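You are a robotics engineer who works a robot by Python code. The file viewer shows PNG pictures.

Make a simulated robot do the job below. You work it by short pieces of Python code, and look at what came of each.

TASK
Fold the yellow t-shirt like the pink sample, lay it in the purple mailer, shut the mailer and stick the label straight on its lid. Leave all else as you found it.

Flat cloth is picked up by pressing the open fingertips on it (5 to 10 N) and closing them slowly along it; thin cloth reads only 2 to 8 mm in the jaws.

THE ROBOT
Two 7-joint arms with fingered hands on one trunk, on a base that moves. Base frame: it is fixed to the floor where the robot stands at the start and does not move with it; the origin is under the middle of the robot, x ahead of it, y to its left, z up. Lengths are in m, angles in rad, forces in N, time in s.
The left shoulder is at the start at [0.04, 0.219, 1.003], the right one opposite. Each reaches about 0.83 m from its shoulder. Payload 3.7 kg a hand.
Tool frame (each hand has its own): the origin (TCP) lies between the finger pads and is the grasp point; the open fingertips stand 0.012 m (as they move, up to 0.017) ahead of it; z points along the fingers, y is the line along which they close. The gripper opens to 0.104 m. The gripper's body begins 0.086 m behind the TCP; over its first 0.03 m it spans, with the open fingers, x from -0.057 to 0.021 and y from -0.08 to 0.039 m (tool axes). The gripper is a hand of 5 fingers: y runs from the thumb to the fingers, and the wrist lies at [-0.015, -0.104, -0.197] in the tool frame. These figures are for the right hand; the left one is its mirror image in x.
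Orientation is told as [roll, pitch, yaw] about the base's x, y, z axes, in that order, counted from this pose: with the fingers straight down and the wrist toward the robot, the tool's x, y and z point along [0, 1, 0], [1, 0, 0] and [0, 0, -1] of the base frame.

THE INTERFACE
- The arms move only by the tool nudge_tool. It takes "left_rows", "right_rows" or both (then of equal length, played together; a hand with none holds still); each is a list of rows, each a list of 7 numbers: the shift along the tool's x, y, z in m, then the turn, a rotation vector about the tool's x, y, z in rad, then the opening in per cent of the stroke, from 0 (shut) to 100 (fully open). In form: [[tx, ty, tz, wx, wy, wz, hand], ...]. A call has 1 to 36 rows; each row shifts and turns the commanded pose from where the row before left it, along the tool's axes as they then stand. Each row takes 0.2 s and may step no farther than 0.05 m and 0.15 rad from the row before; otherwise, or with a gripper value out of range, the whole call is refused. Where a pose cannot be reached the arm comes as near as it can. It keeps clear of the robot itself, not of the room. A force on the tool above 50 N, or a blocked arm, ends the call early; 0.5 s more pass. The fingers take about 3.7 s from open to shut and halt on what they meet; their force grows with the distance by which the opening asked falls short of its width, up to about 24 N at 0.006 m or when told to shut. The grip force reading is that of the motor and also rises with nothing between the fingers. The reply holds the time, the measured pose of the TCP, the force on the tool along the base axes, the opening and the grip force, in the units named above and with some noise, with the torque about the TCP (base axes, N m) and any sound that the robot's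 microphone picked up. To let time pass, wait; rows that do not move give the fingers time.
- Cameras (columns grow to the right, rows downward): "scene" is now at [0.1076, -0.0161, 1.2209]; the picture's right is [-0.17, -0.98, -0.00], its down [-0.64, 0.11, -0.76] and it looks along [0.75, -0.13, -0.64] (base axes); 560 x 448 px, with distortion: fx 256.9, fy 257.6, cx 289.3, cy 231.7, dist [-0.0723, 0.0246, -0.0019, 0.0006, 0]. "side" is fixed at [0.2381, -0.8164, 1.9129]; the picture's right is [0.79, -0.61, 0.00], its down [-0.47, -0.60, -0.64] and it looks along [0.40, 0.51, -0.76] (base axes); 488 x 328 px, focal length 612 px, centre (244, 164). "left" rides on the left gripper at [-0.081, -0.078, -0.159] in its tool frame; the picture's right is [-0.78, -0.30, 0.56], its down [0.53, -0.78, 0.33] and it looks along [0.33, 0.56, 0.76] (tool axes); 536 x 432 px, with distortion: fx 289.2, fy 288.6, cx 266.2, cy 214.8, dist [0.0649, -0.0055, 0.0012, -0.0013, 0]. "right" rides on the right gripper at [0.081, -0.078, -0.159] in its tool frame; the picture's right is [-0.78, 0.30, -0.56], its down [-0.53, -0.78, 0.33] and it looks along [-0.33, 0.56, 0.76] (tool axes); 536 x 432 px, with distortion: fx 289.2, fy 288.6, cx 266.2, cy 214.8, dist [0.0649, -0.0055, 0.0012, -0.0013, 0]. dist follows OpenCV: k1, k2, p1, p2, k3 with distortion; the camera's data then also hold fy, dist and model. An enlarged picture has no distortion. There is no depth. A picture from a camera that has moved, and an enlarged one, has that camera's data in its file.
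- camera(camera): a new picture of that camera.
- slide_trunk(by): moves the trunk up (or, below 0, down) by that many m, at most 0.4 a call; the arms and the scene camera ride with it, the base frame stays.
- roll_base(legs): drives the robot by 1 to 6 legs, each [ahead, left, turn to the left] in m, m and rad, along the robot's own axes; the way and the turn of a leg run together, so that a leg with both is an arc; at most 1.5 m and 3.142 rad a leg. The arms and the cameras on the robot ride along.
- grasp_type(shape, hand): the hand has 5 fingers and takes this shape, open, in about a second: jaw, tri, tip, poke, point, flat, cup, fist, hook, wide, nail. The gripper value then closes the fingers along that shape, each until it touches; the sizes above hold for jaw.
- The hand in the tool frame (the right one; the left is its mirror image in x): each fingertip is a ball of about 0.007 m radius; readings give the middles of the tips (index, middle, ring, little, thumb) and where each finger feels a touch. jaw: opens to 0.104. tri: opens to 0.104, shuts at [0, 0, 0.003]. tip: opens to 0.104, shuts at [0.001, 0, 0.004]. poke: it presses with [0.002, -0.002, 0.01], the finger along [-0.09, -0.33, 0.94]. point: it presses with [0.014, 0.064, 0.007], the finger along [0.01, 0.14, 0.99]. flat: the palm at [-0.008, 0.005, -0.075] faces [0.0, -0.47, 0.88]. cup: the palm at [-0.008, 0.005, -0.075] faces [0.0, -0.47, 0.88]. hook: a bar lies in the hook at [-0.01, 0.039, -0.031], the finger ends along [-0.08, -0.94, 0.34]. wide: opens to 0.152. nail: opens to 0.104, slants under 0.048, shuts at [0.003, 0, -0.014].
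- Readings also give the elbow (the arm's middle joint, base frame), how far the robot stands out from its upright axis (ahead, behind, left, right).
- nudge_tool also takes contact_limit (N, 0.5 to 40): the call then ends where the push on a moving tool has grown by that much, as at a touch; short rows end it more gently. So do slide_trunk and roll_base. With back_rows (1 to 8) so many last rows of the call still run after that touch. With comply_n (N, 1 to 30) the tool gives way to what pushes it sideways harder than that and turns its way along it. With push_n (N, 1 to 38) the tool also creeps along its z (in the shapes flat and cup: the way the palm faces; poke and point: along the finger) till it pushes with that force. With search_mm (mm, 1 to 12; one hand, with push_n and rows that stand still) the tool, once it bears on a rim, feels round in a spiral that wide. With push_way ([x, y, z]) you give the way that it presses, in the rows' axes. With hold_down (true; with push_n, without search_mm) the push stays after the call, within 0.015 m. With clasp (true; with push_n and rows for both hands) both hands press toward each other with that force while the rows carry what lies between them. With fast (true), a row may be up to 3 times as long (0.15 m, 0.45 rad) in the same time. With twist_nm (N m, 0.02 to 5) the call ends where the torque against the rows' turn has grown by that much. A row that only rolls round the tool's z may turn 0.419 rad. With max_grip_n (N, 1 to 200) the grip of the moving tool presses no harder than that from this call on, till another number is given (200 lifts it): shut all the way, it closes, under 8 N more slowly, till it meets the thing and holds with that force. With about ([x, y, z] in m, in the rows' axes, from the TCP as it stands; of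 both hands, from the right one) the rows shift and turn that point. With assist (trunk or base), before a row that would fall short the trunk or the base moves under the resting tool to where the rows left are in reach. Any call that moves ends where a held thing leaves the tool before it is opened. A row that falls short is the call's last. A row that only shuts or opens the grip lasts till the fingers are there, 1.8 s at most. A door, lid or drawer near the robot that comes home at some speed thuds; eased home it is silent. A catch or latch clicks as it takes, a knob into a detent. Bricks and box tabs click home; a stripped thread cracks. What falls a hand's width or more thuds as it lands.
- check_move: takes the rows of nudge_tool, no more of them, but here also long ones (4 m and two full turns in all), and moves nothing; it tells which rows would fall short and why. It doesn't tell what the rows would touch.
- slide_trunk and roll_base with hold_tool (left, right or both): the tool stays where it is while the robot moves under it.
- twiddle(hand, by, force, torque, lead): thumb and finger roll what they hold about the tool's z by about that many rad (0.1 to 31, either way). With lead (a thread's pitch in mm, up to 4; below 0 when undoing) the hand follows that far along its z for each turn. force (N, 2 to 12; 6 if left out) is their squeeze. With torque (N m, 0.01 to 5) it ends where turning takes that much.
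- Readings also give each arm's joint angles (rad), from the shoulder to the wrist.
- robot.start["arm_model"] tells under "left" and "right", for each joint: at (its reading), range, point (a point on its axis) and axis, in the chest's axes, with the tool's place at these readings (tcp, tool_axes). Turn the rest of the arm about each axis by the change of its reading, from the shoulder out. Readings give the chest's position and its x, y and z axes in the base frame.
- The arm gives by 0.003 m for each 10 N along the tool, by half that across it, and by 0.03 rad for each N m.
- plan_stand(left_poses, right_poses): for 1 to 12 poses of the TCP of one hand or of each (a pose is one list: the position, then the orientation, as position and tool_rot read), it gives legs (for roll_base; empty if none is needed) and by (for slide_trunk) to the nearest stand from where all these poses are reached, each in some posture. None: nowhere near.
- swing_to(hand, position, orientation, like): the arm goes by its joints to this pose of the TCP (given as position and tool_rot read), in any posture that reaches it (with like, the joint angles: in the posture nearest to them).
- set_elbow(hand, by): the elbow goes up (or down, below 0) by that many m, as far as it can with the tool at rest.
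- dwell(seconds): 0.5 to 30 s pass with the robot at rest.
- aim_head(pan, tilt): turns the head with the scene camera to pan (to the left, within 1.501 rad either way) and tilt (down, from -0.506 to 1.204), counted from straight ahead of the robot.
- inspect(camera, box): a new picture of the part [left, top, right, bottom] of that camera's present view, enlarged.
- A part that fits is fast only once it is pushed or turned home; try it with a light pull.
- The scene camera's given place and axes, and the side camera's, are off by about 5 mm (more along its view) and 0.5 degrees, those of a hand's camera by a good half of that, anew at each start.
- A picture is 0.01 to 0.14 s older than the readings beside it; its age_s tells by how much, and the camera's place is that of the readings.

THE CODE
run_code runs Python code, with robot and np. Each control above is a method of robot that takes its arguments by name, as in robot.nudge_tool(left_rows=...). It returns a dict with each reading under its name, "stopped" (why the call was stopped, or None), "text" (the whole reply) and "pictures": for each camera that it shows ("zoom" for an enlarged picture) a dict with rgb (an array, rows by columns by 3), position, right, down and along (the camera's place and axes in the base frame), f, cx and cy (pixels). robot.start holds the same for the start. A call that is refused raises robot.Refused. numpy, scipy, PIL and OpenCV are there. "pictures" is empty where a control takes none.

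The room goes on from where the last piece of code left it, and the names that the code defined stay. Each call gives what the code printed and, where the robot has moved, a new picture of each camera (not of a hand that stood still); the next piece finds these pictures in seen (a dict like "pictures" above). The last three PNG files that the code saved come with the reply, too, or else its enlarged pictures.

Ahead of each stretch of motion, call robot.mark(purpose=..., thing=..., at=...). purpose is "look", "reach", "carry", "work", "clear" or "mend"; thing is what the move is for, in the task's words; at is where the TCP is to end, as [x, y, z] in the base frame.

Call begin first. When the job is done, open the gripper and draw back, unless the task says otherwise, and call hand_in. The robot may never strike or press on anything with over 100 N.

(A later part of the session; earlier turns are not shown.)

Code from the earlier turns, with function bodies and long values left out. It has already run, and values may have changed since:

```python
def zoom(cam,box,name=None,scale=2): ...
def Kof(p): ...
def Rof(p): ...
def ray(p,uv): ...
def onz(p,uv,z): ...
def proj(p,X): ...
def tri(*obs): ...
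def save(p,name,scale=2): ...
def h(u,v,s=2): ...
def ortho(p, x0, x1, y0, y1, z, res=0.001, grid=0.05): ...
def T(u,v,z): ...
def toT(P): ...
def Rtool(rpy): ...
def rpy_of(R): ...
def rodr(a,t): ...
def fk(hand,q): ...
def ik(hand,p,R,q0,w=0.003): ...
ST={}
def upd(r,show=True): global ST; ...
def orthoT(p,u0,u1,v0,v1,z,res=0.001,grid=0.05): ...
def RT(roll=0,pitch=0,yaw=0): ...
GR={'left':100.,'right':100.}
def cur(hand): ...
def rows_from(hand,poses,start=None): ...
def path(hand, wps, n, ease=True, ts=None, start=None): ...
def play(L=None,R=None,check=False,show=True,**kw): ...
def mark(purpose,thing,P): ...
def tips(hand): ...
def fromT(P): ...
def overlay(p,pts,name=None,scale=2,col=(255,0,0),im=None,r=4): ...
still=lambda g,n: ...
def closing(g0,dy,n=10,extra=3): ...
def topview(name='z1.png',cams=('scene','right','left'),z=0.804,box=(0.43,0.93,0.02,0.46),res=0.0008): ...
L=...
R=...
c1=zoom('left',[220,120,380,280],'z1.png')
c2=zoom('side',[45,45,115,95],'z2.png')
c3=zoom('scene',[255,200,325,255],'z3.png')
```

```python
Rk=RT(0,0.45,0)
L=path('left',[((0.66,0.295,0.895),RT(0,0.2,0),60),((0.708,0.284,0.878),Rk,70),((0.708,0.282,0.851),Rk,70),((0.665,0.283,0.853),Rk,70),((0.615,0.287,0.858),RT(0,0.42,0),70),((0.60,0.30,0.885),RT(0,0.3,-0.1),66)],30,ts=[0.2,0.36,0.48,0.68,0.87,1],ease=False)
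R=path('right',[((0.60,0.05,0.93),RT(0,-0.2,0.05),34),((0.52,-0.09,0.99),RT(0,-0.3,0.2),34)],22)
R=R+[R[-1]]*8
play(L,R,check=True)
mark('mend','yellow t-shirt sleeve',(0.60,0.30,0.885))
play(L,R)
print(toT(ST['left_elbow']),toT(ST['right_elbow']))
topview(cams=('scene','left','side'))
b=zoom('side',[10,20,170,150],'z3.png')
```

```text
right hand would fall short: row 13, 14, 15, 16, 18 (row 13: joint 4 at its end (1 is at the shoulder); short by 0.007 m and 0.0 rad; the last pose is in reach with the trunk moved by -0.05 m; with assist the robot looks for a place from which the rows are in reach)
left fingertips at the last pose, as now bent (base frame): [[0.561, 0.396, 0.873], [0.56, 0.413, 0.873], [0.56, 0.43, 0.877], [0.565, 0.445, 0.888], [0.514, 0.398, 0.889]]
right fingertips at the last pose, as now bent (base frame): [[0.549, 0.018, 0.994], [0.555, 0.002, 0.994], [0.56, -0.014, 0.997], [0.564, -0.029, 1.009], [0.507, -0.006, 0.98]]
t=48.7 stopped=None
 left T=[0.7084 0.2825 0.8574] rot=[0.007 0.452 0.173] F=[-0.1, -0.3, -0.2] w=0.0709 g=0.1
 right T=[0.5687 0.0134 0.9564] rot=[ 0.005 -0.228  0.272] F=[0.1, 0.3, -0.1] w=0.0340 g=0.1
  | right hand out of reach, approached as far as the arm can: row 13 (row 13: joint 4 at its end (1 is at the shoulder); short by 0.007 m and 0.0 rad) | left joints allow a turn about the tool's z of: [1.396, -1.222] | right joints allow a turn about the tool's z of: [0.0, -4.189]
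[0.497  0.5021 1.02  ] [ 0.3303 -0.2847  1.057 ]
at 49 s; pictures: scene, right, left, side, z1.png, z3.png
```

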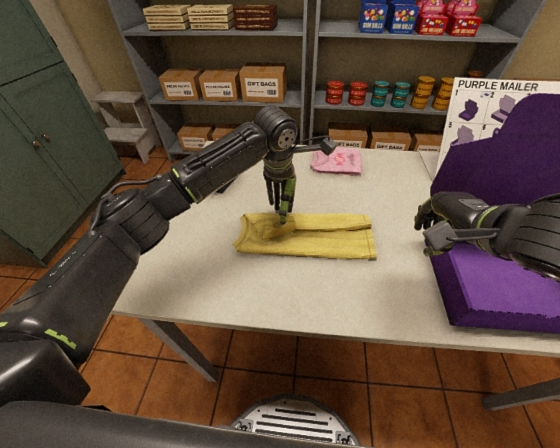

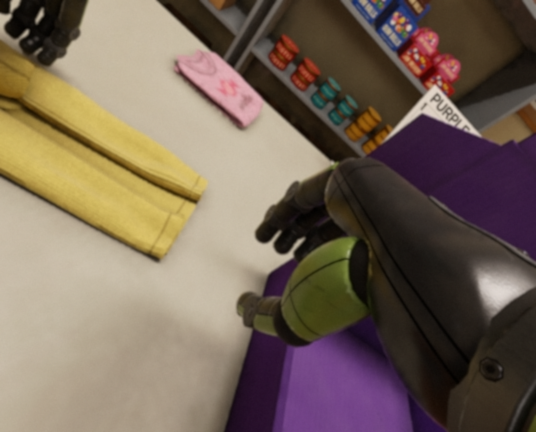

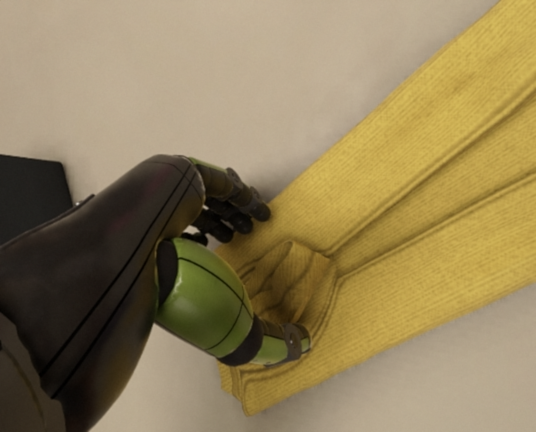

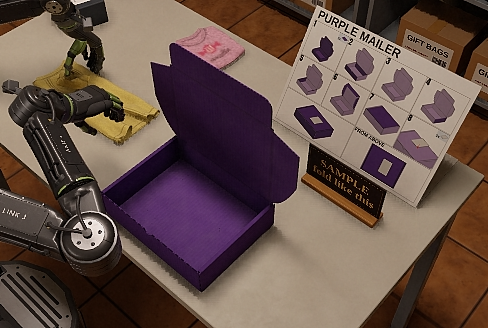

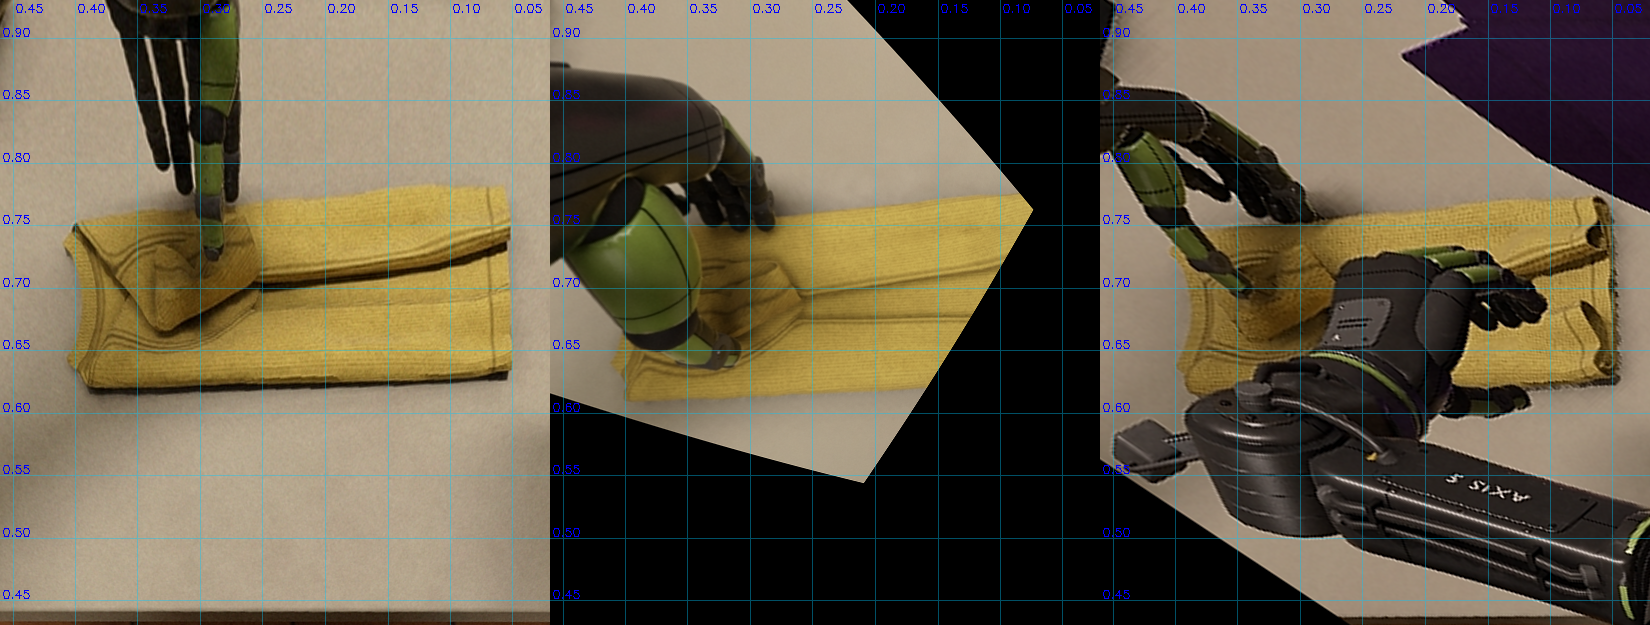

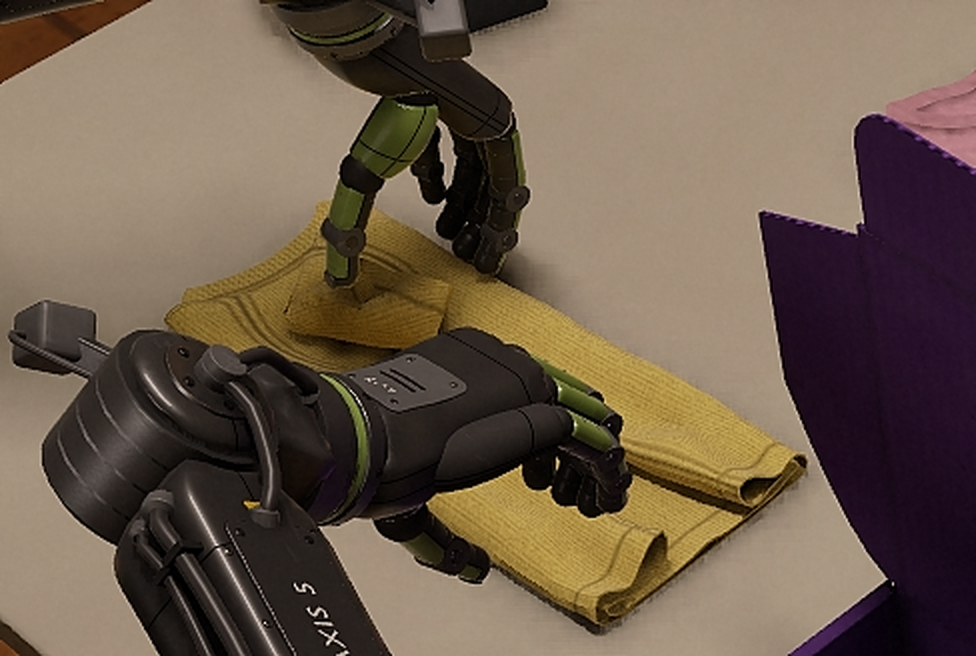

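```python
GR['left']=70
def go(L=None,R=None,**kw):
    a={}
    if L is not None: a['left_rows']=rows_from('left',L)
    if R is not None: a['right_rows']=rows_from('right',R)
    c=robot.check_move(**a)
    if 'every row is in reach' not in c['text']:
        print('NOT RUN:',c['text'].split('\n')[0:2]); return None
    return play(L,R,**kw)
L=path('left',[((0.700,0.290,0.851),Rk,70),((0.665,0.291,0.852),Rk,70),((0.612,0.291,0.856),RT(0,0.42,0),70),((0.597,0.30,0.885),RT(0,0.35,0),66)],18,ts=[0.15,0.42,0.8,1],ease=False)
R=path('right',[((0.585,-0.08,0.965),RT(0,-0.2,0.1),34),((0.57,-0.17,0.965),RT(0,-0.15,0.1),34)],18)
mark('mend','yellow t-shirt sleeve',(0.597,0.30,0.885))
go(L,R)
print(toT(ST['left_elbow']),toT(ST['right_elbow']))
topview(cams=('scene','left','side'))
b=zoom('side',[10,20,170,150],'z3.png')
```

```text
t=52.9 stopped=None
 left T=[0.5957 0.2993 0.8854] rot=[-0.003  0.353  0.18 ] F=[-0.1, -0.1, -0.1] w=0.0680 g=0.0
 right T=[ 0.5706 -0.1701  0.9644] rot=[-0.005 -0.155  0.281] F=[0.3, 0.0, 0.0] w=0.0340 g=0.0
  | left joints allow a turn about the tool's z of: [2.793, -2.269] | right joints allow a turn about the tool's z of: [1.222, -3.491]
[0.4693 0.5802 1.021 ] [ 0.1705 -0.3166  1.1268]
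at 53 s; pictures: scene, right, left, side, z1.png, z3.png
```

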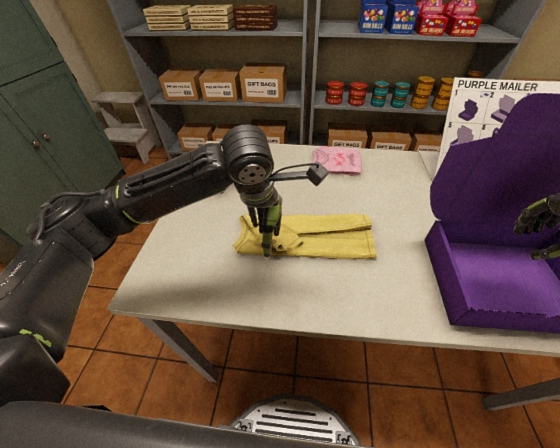

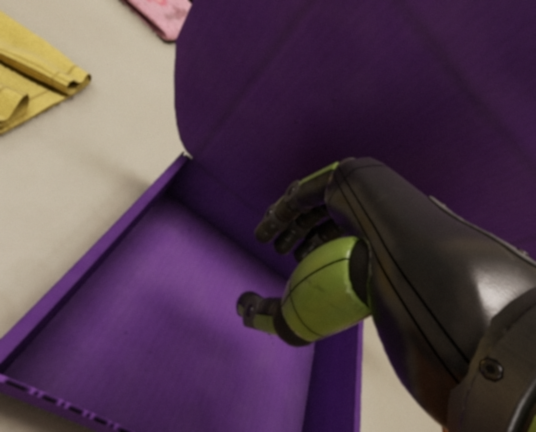

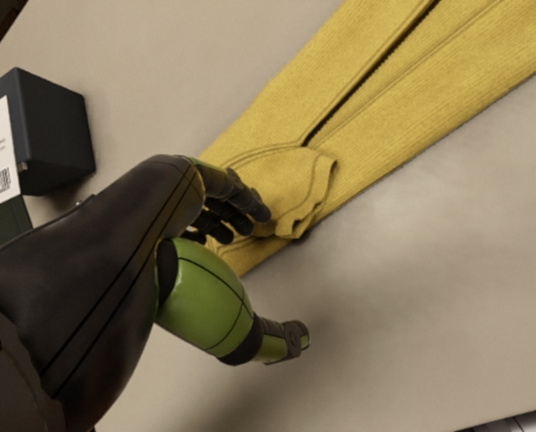

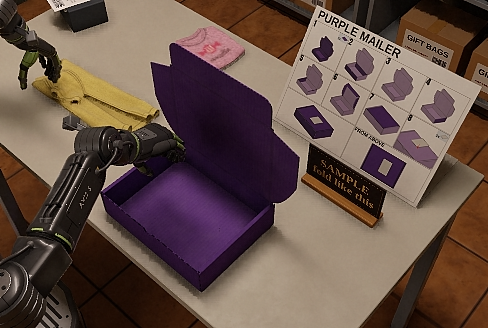

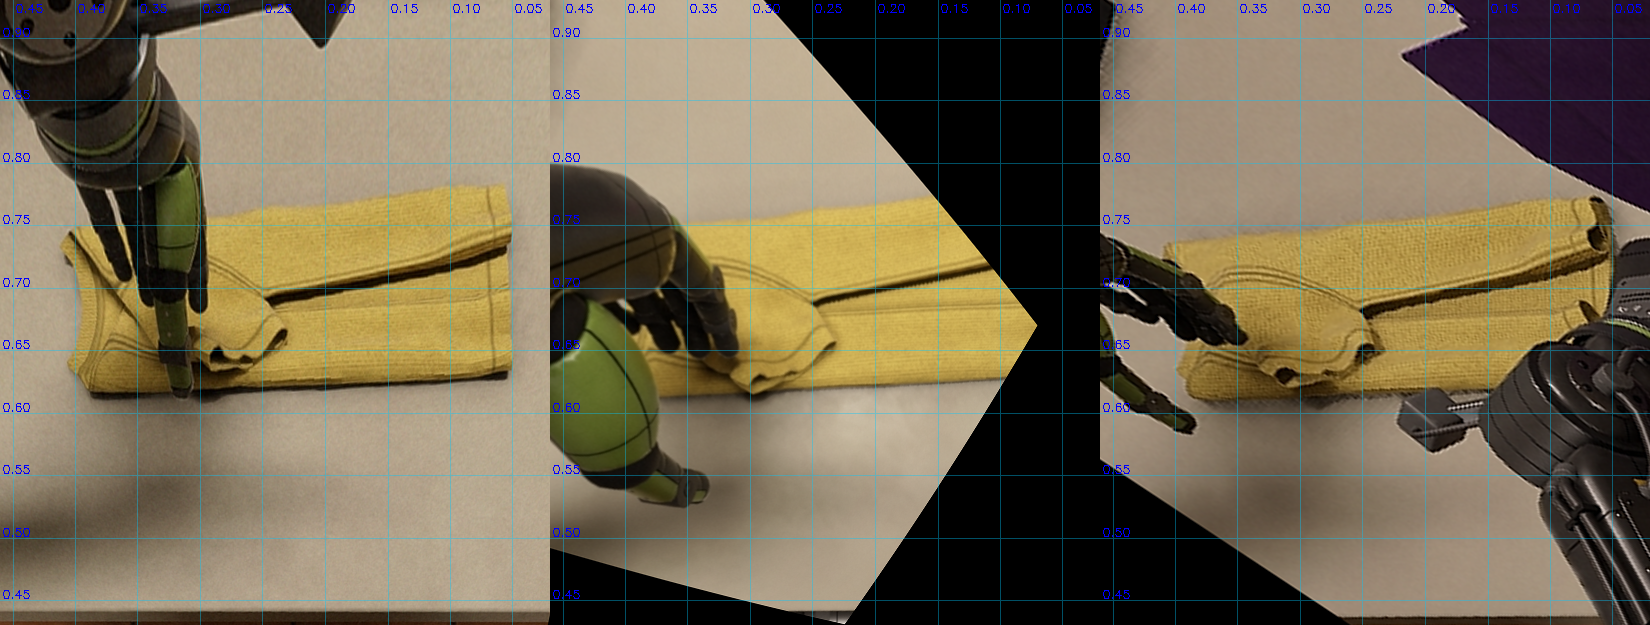

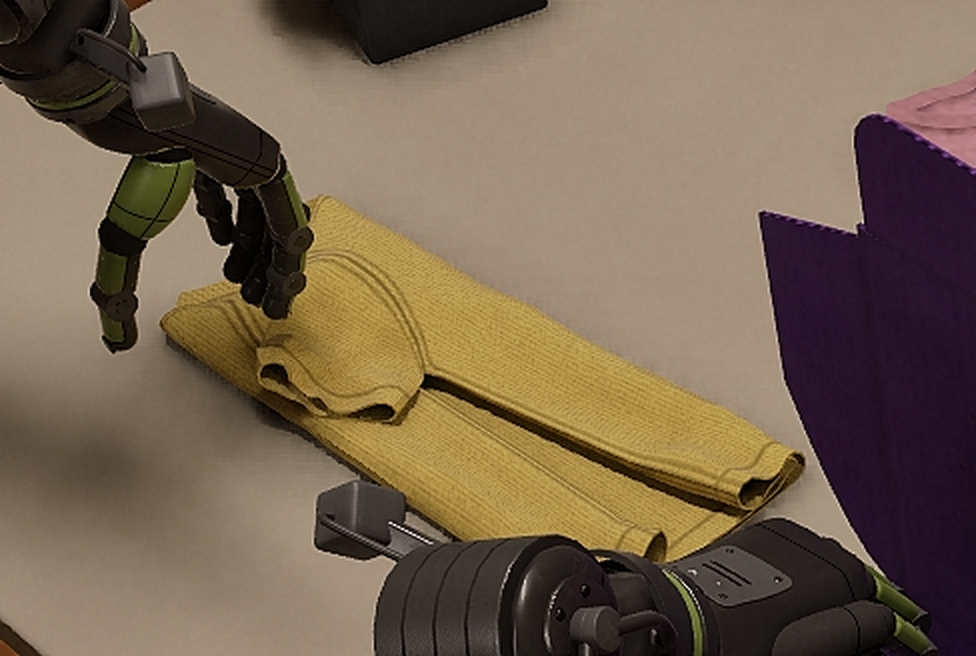

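```python
print(ST['left_joint angles'],ST['right_joint angles'],toT(ST['chest position']))
def RY(yaw,pitch=0,roll=0):
    # yaw about vertical, then pitch/roll about the hand's own axes
    return Rtool([roll,pitch,yaw])
def chain(hand,stand,poses,q0,w=0.003,verbose=True):
    q=np.array(q0); out=[]
    for name,P,R in poses:
        q,e1,e2=ik(hand,np.array(P)-np.array(stand),R,q,w); pts=fk(hand,q)[2]+np.array(stand)
        if verbose: print('  ',name,q.round(2),round(e1,4),round(e2,3),'elbow',pts[3].round(2),'wrist',pts[5].round(2))
        out.append(q)
    return out
Y=-1.52
for stand in [(0.16,0.08,1.1),(0.2,0.08,1.1),(0.19,0.04,1.1)]:
    print(stand)
    chain('left',stand,[('above',(0.68,0.36,0.88),RY(Y)),('grasp',(0.687,0.36,0.818),RY(Y)),('up',(0.69,0.31,0.91),RY(Y,0.15)),('top',(0.694,0.23,0.94),RY(Y,0.4)),('down',(0.698,0.14,0.90),RY(Y,0.6)),('end',(0.70,0.10,0.845),RY(Y,0.75)),('sweep',(0.70,0.04,0.85),RY(Y,0.3)),('regrasp',(0.70,0.085,0.825),RY(Y)),('lift',(0.62,0.14,1.06),RY(Y))],ST['left_joint angles'])
```

```text
[1.255, 0.527, -1.164, 1.904, 1.094, -1.789, 1.223] [1.086, 1.728, -0.974, 2.196, 1.339, -0.894, 0.503] [0.1578 0.2166 1.1009]
(0.16, 0.08, 1.1)
   above [ 1.03  0.76 -0.65  1.25  1.64 -1.68 -1.16] 0.0001 0.001 elbow [0.41 0.51 0.99] wrist [0.69 0.46 1.08]
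   grasp [ 0.95  0.72 -0.68  1.17  1.6  -1.59 -1.27] 0.0 0.0 elbow [0.41 0.5  0.97] wrist [0.7  0.47 1.02]
   up [ 1.16  0.64 -0.75  1.3   1.51 -1.74 -0.97] 0.0 0.0 elbow [0.45 0.48 1.01] wrist [0.7  0.38 1.12]
   top [ 1.33  0.4  -0.92  1.27  1.35 -1.84 -0.75] 0.0 0.0 elbow [0.49 0.41 1.04] wrist [0.71 0.25 1.16]
   down [ 1.37  0.1  -1.09  1.05  1.19 -1.82 -0.67] 0.0 0.0 elbow [0.51 0.31 1.05] wrist [0.71 0.12 1.12]
   end [ 1.35 -0.11 -1.22  0.77  1.08 -1.75 -0.7 ] 0.0 0.0 elbow [0.51 0.25 1.04] wrist [0.72 0.04 1.06]
   sweep [ 1.25 -0.01 -1.02  0.97  1.2  -1.54 -0.68] 0.0 0.0 elbow [0.5  0.28 1.01] wrist [0.71 0.08 1.07]
   regrasp [ 1.05  0.22 -0.85  1.19  1.33 -1.4  -0.82] 0.0 0.0 elbow [0.48 0.36 0.96] wrist [0.71 0.19 1.02]
   lift [ 1.36  0.39 -0.69  1.56  1.62 -1.77 -0.39] 0.0 0.0 elbow [0.49 0.41 1.05] wrist [0.63 0.25 1.26]
(0.2, 0.08, 1.1)
   above [ 0.91  0.86 -0.59  1.47  1.68 -1.66 -1.07] 0.0001 0.001 elbow [0.42 0.53 0.98] wrist [0.69 0.46 1.08]
   grasp [ 0.82  0.82 -0.62  1.39  1.63 -1.56 -1.18] 0.0 0.0 elbow [0.41 0.52 0.96] wrist [0.7  0.47 1.02]
   up [ 1.07  0.73 -0.7   1.52  1.55 -1.74 -0.87] 0.0 0.0 elbow [0.46 0.5  1.  ] wrist [0.7  0.38 1.12]
   top [ 1.27  0.47 -0.88  1.49  1.38 -1.88 -0.62] 0.0 0.0 elbow [0.52 0.43 1.03] wrist [0.71 0.25 1.16]
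   down [ 1.31  0.18 -1.08  1.3   1.21 -1.88 -0.52] 0.0 0.0 elbow [0.55 0.34 1.03] wrist [0.71 0.12 1.12]
   end [ 1.29 -0.01 -1.22  1.07  1.1  -1.83 -0.53] 0.0 0.0 elbow [0.55 0.28 1.02] wrist [0.72 0.04 1.06]
   sweep [ 1.18  0.06 -1.02  1.22  1.18 -1.59 -0.53] 0.0 0.0 elbow [0.54 0.3  0.99] wrist [0.71 0.08 1.07]
   regrasp [ 0.97  0.29 -0.85  1.42  1.3  -1.41 -0.7 ] 0.0 0.0 elbow [0.5  0.38 0.94] wrist [0.71 0.19 1.02]
   lift [ 1.33  0.43 -0.67  1.74  1.66 -1.77 -0.26] 0.0 0.0 elbow [0.53 0.42 1.05] wrist [0.63 0.25 1.26]
(0.19, 0.04, 1.1)
   above [ 0.95  0.87 -0.58  1.33  1.69 -1.71 -1.19] 0.0001 0.001 elbow [0.41 0.5  0.99] wrist [0.69 0.46 1.08]
   grasp [ 0.86  0.84 -0.61  1.25  1.64 -1.62 -1.31] 0.0 0.0 elbow [0.41 0.49 0.97] wrist [0.7  0.47 1.02]
   up [ 1.08  0.76 -0.68  1.42  1.56 -1.77 -0.98] 0.0 0.0 elbow [0.45 0.47 1.  ] wrist [0.7  0.38 1.12]
   top [ 1.26  0.53 -0.85  1.45  1.38 -1.89 -0.72] 0.0 0.0 elbow [0.5  0.41 1.03] wrist [0.71 0.25 1.16]
   down [ 1.3   0.26 -1.04  1.32  1.2  -1.89 -0.59] 0.0 0.0 elbow [0.53 0.32 1.03] wrist [0.71 0.12 1.12]
   end [ 1.27  0.08 -1.18  1.13  1.08 -1.84 -0.58] 0.0 0.0 elbow [0.53 0.27 1.01] wrist [0.72 0.04 1.06]
   sweep [ 1.16  0.15 -0.98  1.26  1.19 -1.62 -0.59] 0.0 0.0 elbow [0.52 0.29 0.99] wrist [0.71 0.08 1.07]
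   regrasp [ 0.95  0.36 -0.8   1.4   1.34 -1.45 -0.78] 0.0 0.0 elbow [0.48 0.36 0.94] wrist [0.71 0.19 1.02]
   lift [ 1.31  0.51 -0.62  1.71  1.7  -1.81 -0.35] 0.0 0.0 elbow [0.51 0.4  1.04] wrist [0.63 0.25 1.26]
at 53 s; pictures: none, as the robot has not moved
```

```python
mark('reach','yellow t-shirt collar',(0.684,0.355,0.825))
upd(robot.roll_base(legs=[[0.025,-0.135,0.0]]))
print(toT(ST['chest position']),ST['robot x, y, heading'])
L=path('left',[((0.655,0.29,0.89),RY(-0.9,0.05),54),((0.682,0.355,0.847),RY(Y,-0.1),50)],16)
go(L)
print(ST['left_joint angles'],toT(ST['left_elbow']))
topview(cams=('scene','left','side'))
p=zoom('left',[170,150,400,370]); t=tips('left'); d=t.copy(); d[:,2]=[0.815,0.815,0.815,0.815,0.805]
im=overlay(p,t); overlay(p,d,'z2.png',im=im,col=(0,0,255))
b=zoom('scene',[140,170,330,310],'z3.png')
```

```text
t=54.9 stopped=None
 left T=[0.6214 0.1697 0.8856] rot=[-0.003  0.353  0.18 ] F=[0.0, -0.1, 0.3] w=0.0680 g=0.0
 right T=[ 0.5962 -0.2998  0.9646] rot=[-0.002 -0.154  0.277] F=[0.3, 0.2, 0.4] w=0.0340 g=0.1
[0.1831 0.0867 1.1009] [0.1629, 0.1194, 0.171]
t=58.4 stopped=None
 left T=[0.6821 0.3547 0.8466] rot=[ 0.    -0.107 -1.346] F=[-0.1, -0.1, -0.1] w=0.0521 g=0.1
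 right T=[ 0.5963 -0.2992  0.9648] rot=[-0.003 -0.154  0.279] F=[0.1, 0.1, 0.1] w=0.0340 g=0.1
  | left joints allow a turn about the tool's z of: [1.92, -3.84]
[1.021, 0.913, -0.909, 1.342, 1.911, -1.426, -1.23] [0.4058 0.5488 1.0038]
at 58 s; pictures: scene, right, left, side, z1.png, z2.png, z3.png
```

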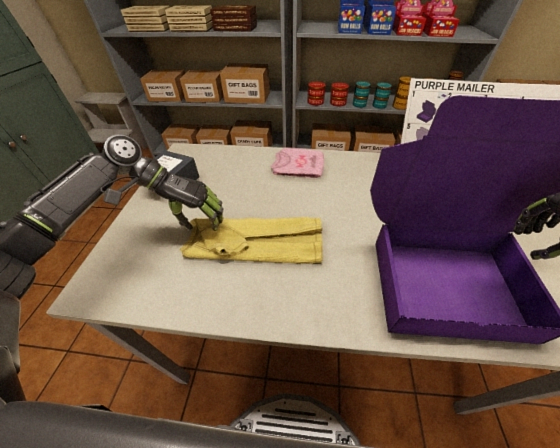

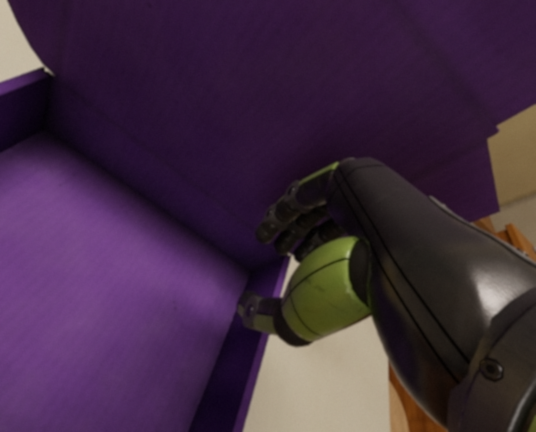

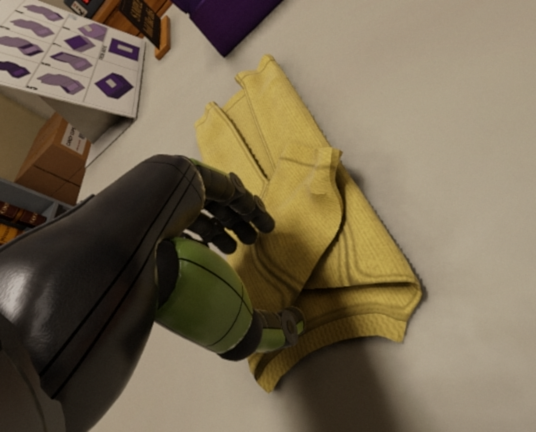

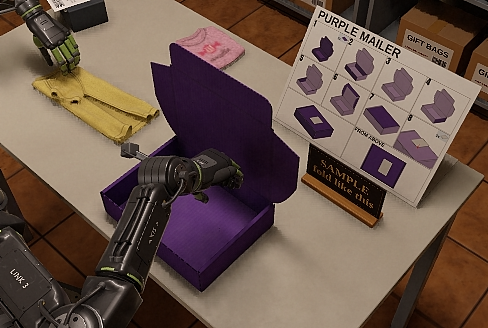

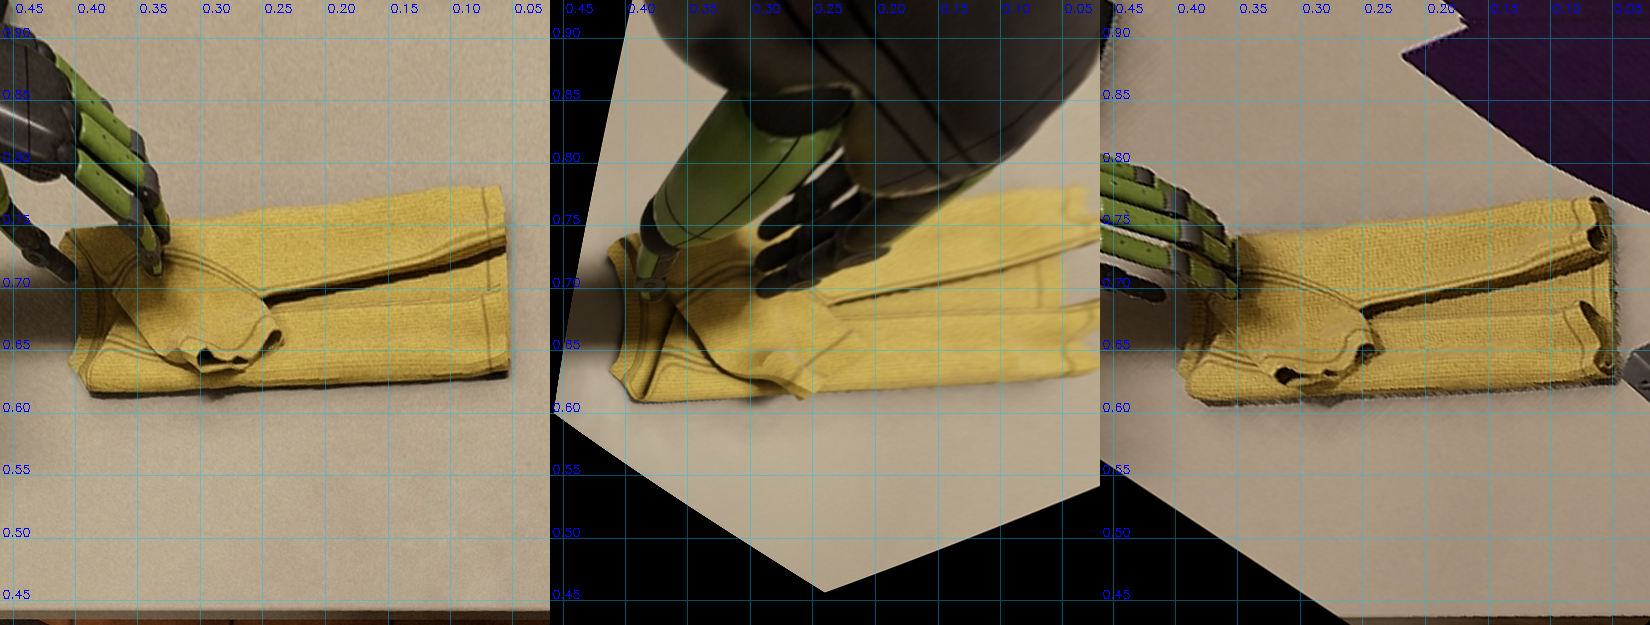

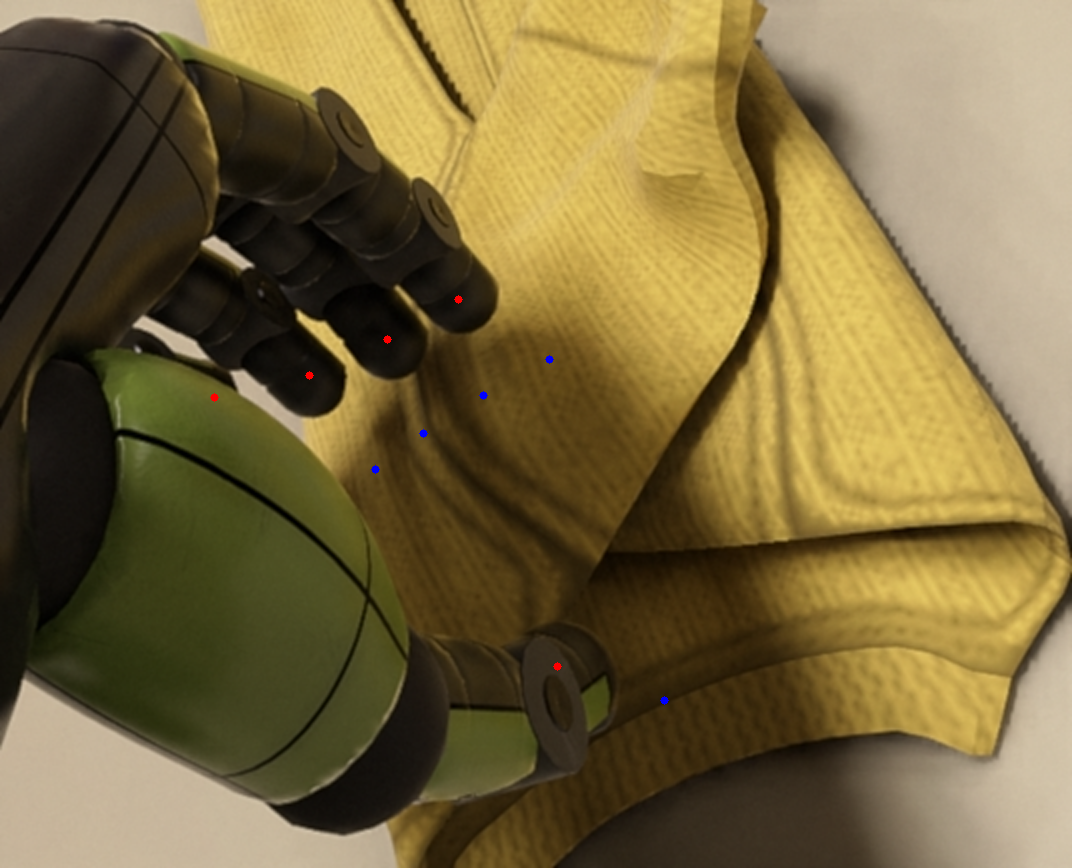

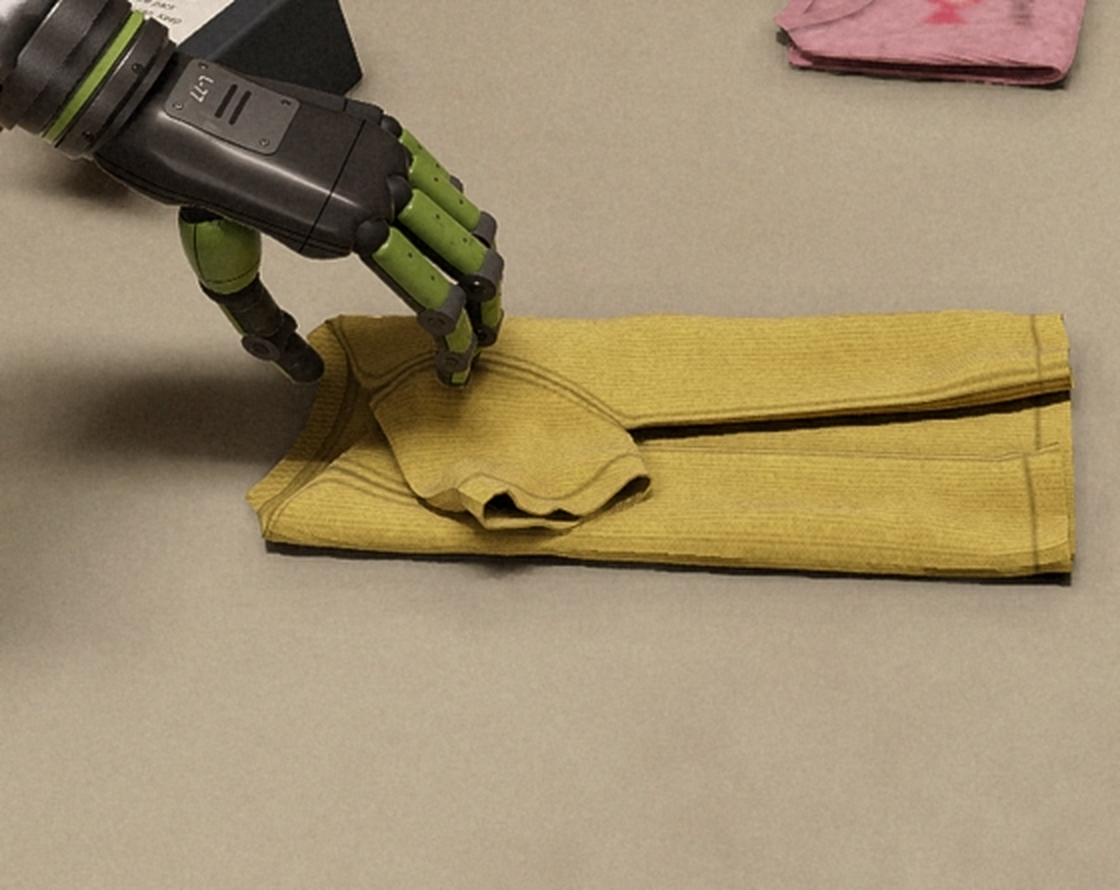

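```python
upd(robot.nudge_tool(left_rows=[[-0.0017,-0.002,0.004,0,0,0,46]]*3+still(46,8),push_n=7))
print(ST['left_wrist_torque'])
if ST['left_wrist_force'][2]>4:
    upd(robot.nudge_tool(left_rows=closing(46,0.0,n=12,extra=2),push_n=7))
    GR['left']=0
print(ST['left_fingertips'])
topview(cams=('scene','left','side'))
p=zoom('left',[170,150,430,400],'z2.png')
b=zoom('scene',[140,170,330,310],'z3.png')
```

```text
t=61.0 stopped=None
 left T=[0.6766 0.3574 0.8161] rot=[ 0.004 -0.101 -1.342] F=[-0.6, 0.9, 8.2] w=0.0479 g=0.0
 right T=[ 0.5955 -0.2994  0.9653] rot=[-0.003 -0.154  0.279] F=[0.1, 0.0, 0.1] w=0.0340 g=0.0
  | left_mean force: [-0.15, 0.3, 3.72] | right_mean force: [0.05, 0.0, 0.11] | left joints allow a turn about the tool's z of: [1.92, -3.84]
[0.23, 0.04, 0.02]
t=65.8 stopped=None
 left T=[0.6766 0.3555 0.815 ] rot=[ 0.005 -0.108 -1.344] F=[1.0, -1.1, 7.2] w=0.0096 g=23.8
 right T=[ 0.5955 -0.2998  0.9652] rot=[-0.002 -0.154  0.279] F=[0.1, 0.1, 0.0] w=0.0340 g=0.1
  | left_mean force: [0.39, -1.24, 6.85] | right_mean force: [0.02, 0.07, 0.1] | left joints allow a turn about the tool's z of: [1.92, -3.84]
[[-0.0068, 0.0144, 0.0038], [0.0104, 0.0133, 0.0029], [0.027, 0.009, 0.0004], [0.0425, 0.0106, -0.0118], [-0.002, -0.0019, 0.0001]]
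at 66 s; pictures: scene, left, side, z1.png, z2.png, z3.png
```

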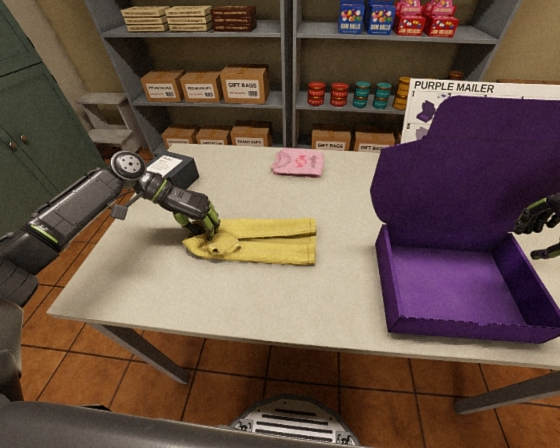

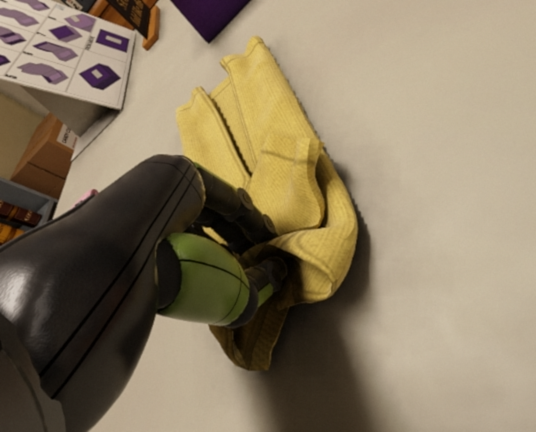

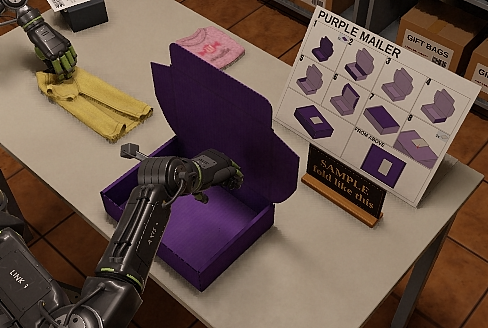

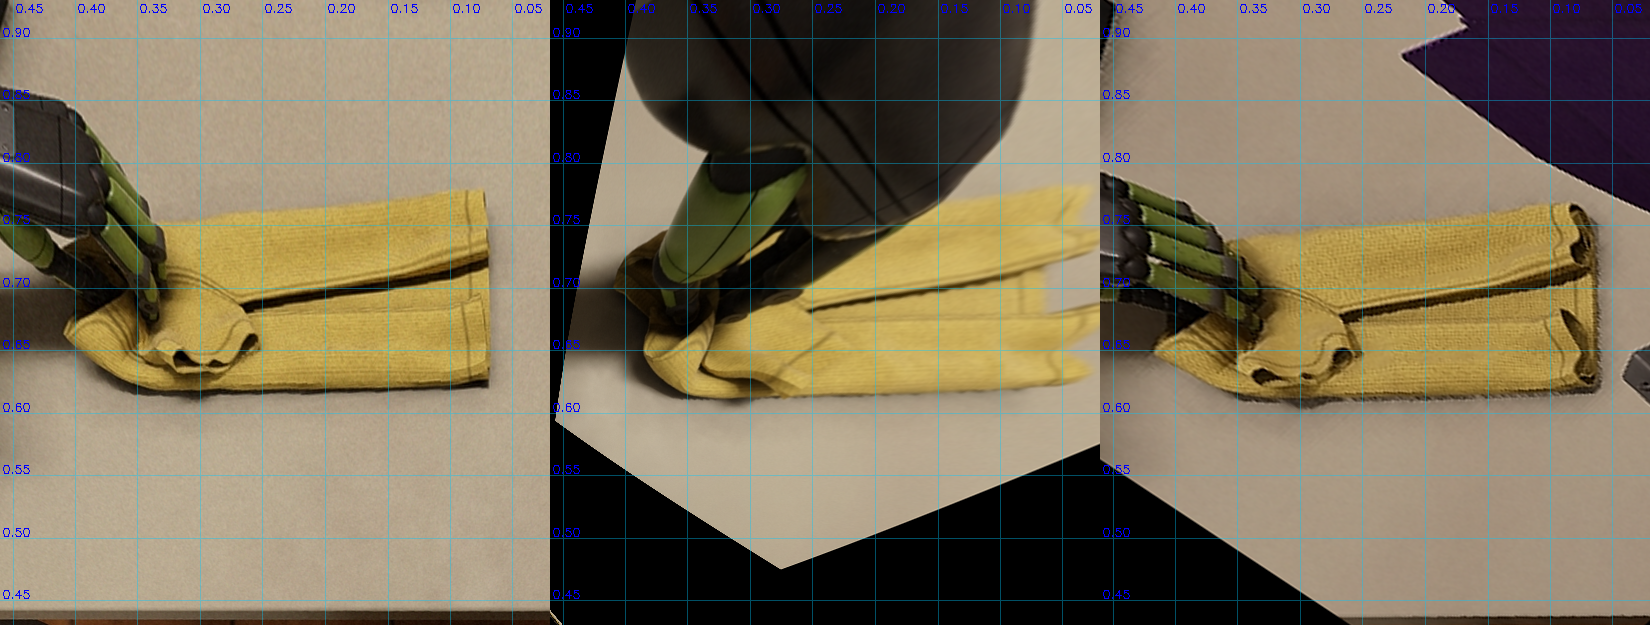

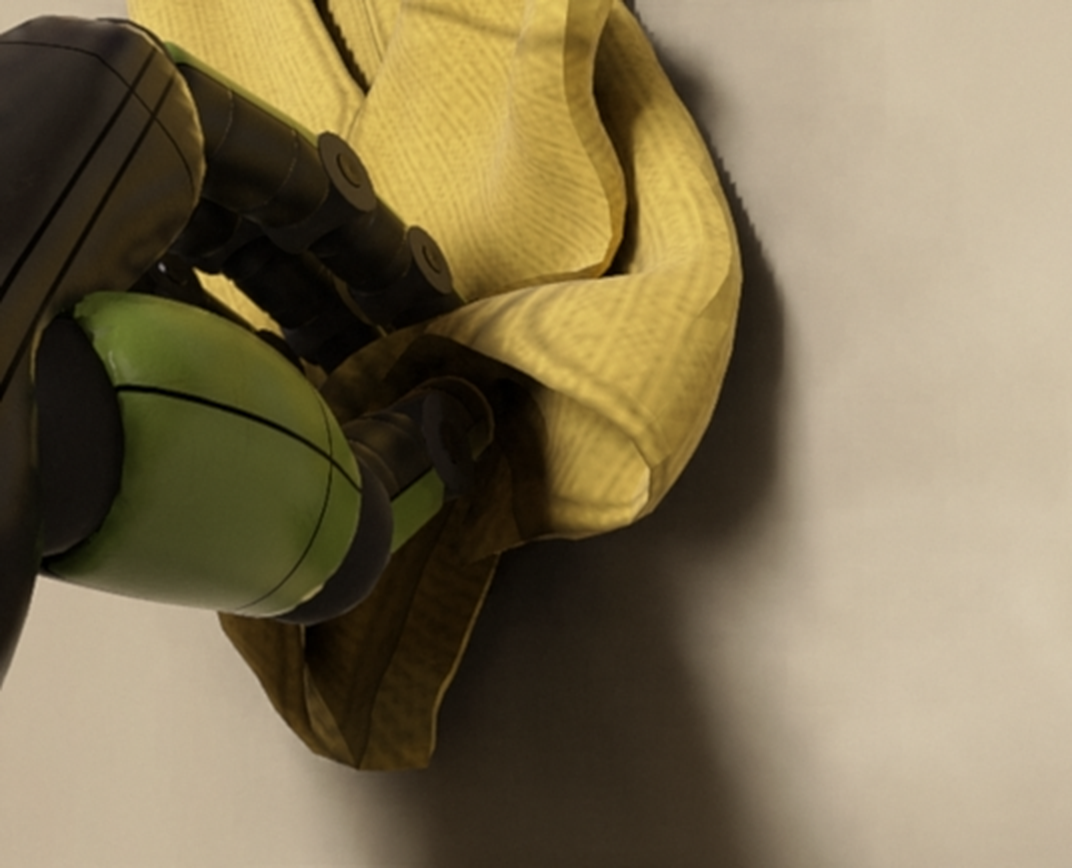

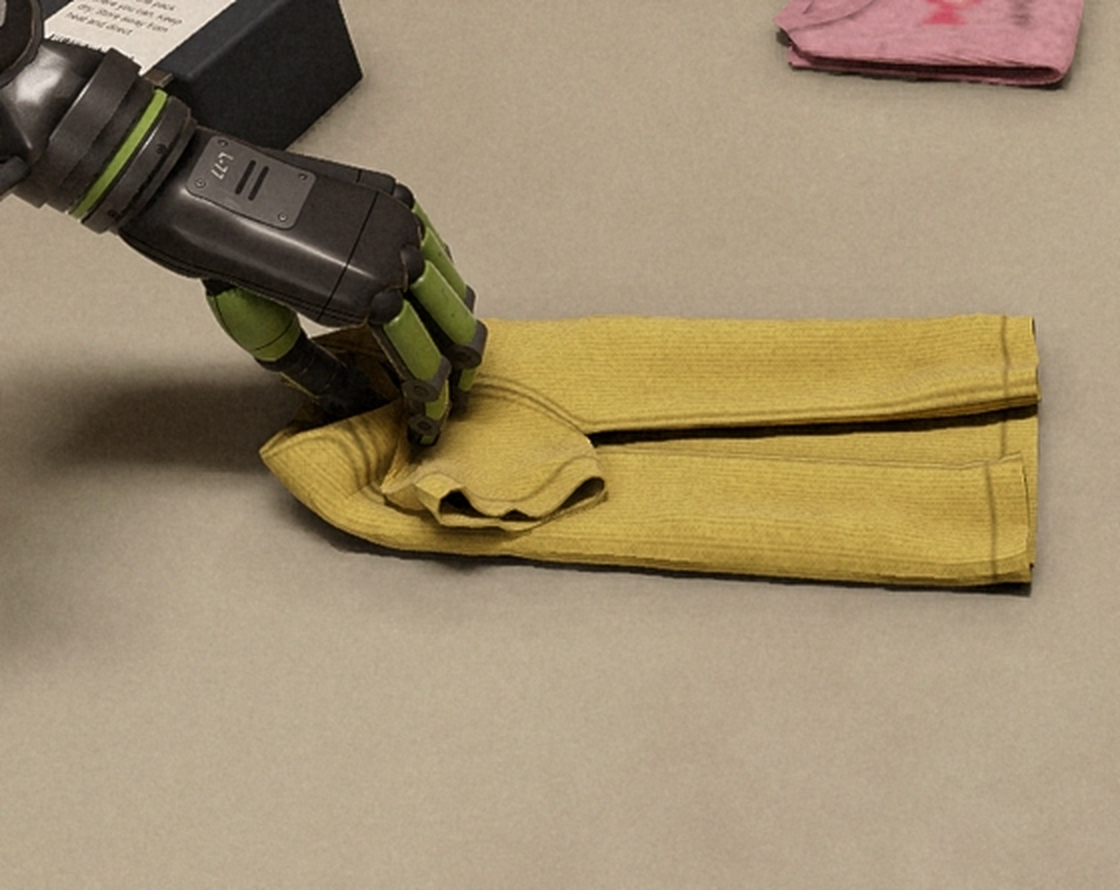

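```python
L=path('left',[((0.678,0.332,0.878),RY(Y,0.0),0),((0.682,0.245,0.922),RY(Y,0.28),0),((0.686,0.175,0.90),RY(Y,0.5),0),((0.688,0.140,0.868),RY(Y,0.6),0)],22,ts=[0.25,0.55,0.82,1])
mark('work','yellow t-shirt',(0.69,0.122,0.845))
go(L)
print(ST['left_joint angles'],toT(ST['left_elbow']))
topview(cams=('scene','left','side'))
b=zoom('scene',[190,150,400,310],'z2.png')
b=zoom('side',[30,20,190,150],'z3.png')
```

```text
t=70.8 stopped=None
 left T=[0.6874 0.1398 0.8614] rot=[-0.009  0.608 -1.352] F=[0.0, 0.1, -0.1] w=0.0079 g=23.8
 right T=[ 0.5965 -0.2999  0.9646] rot=[-0.002 -0.154  0.279] F=[0.3, 0.0, 0.2] w=0.0340 g=0.2
  | left joints allow a turn about the tool's z of: [0.873, -2.618]
[1.382, 0.201, -1.318, 1.248, 1.351, -1.681, -0.511] [0.5324 0.3516 1.0479]
at 73 s; pictures: scene, left, side, z1.png, z2.png, z3.png
```

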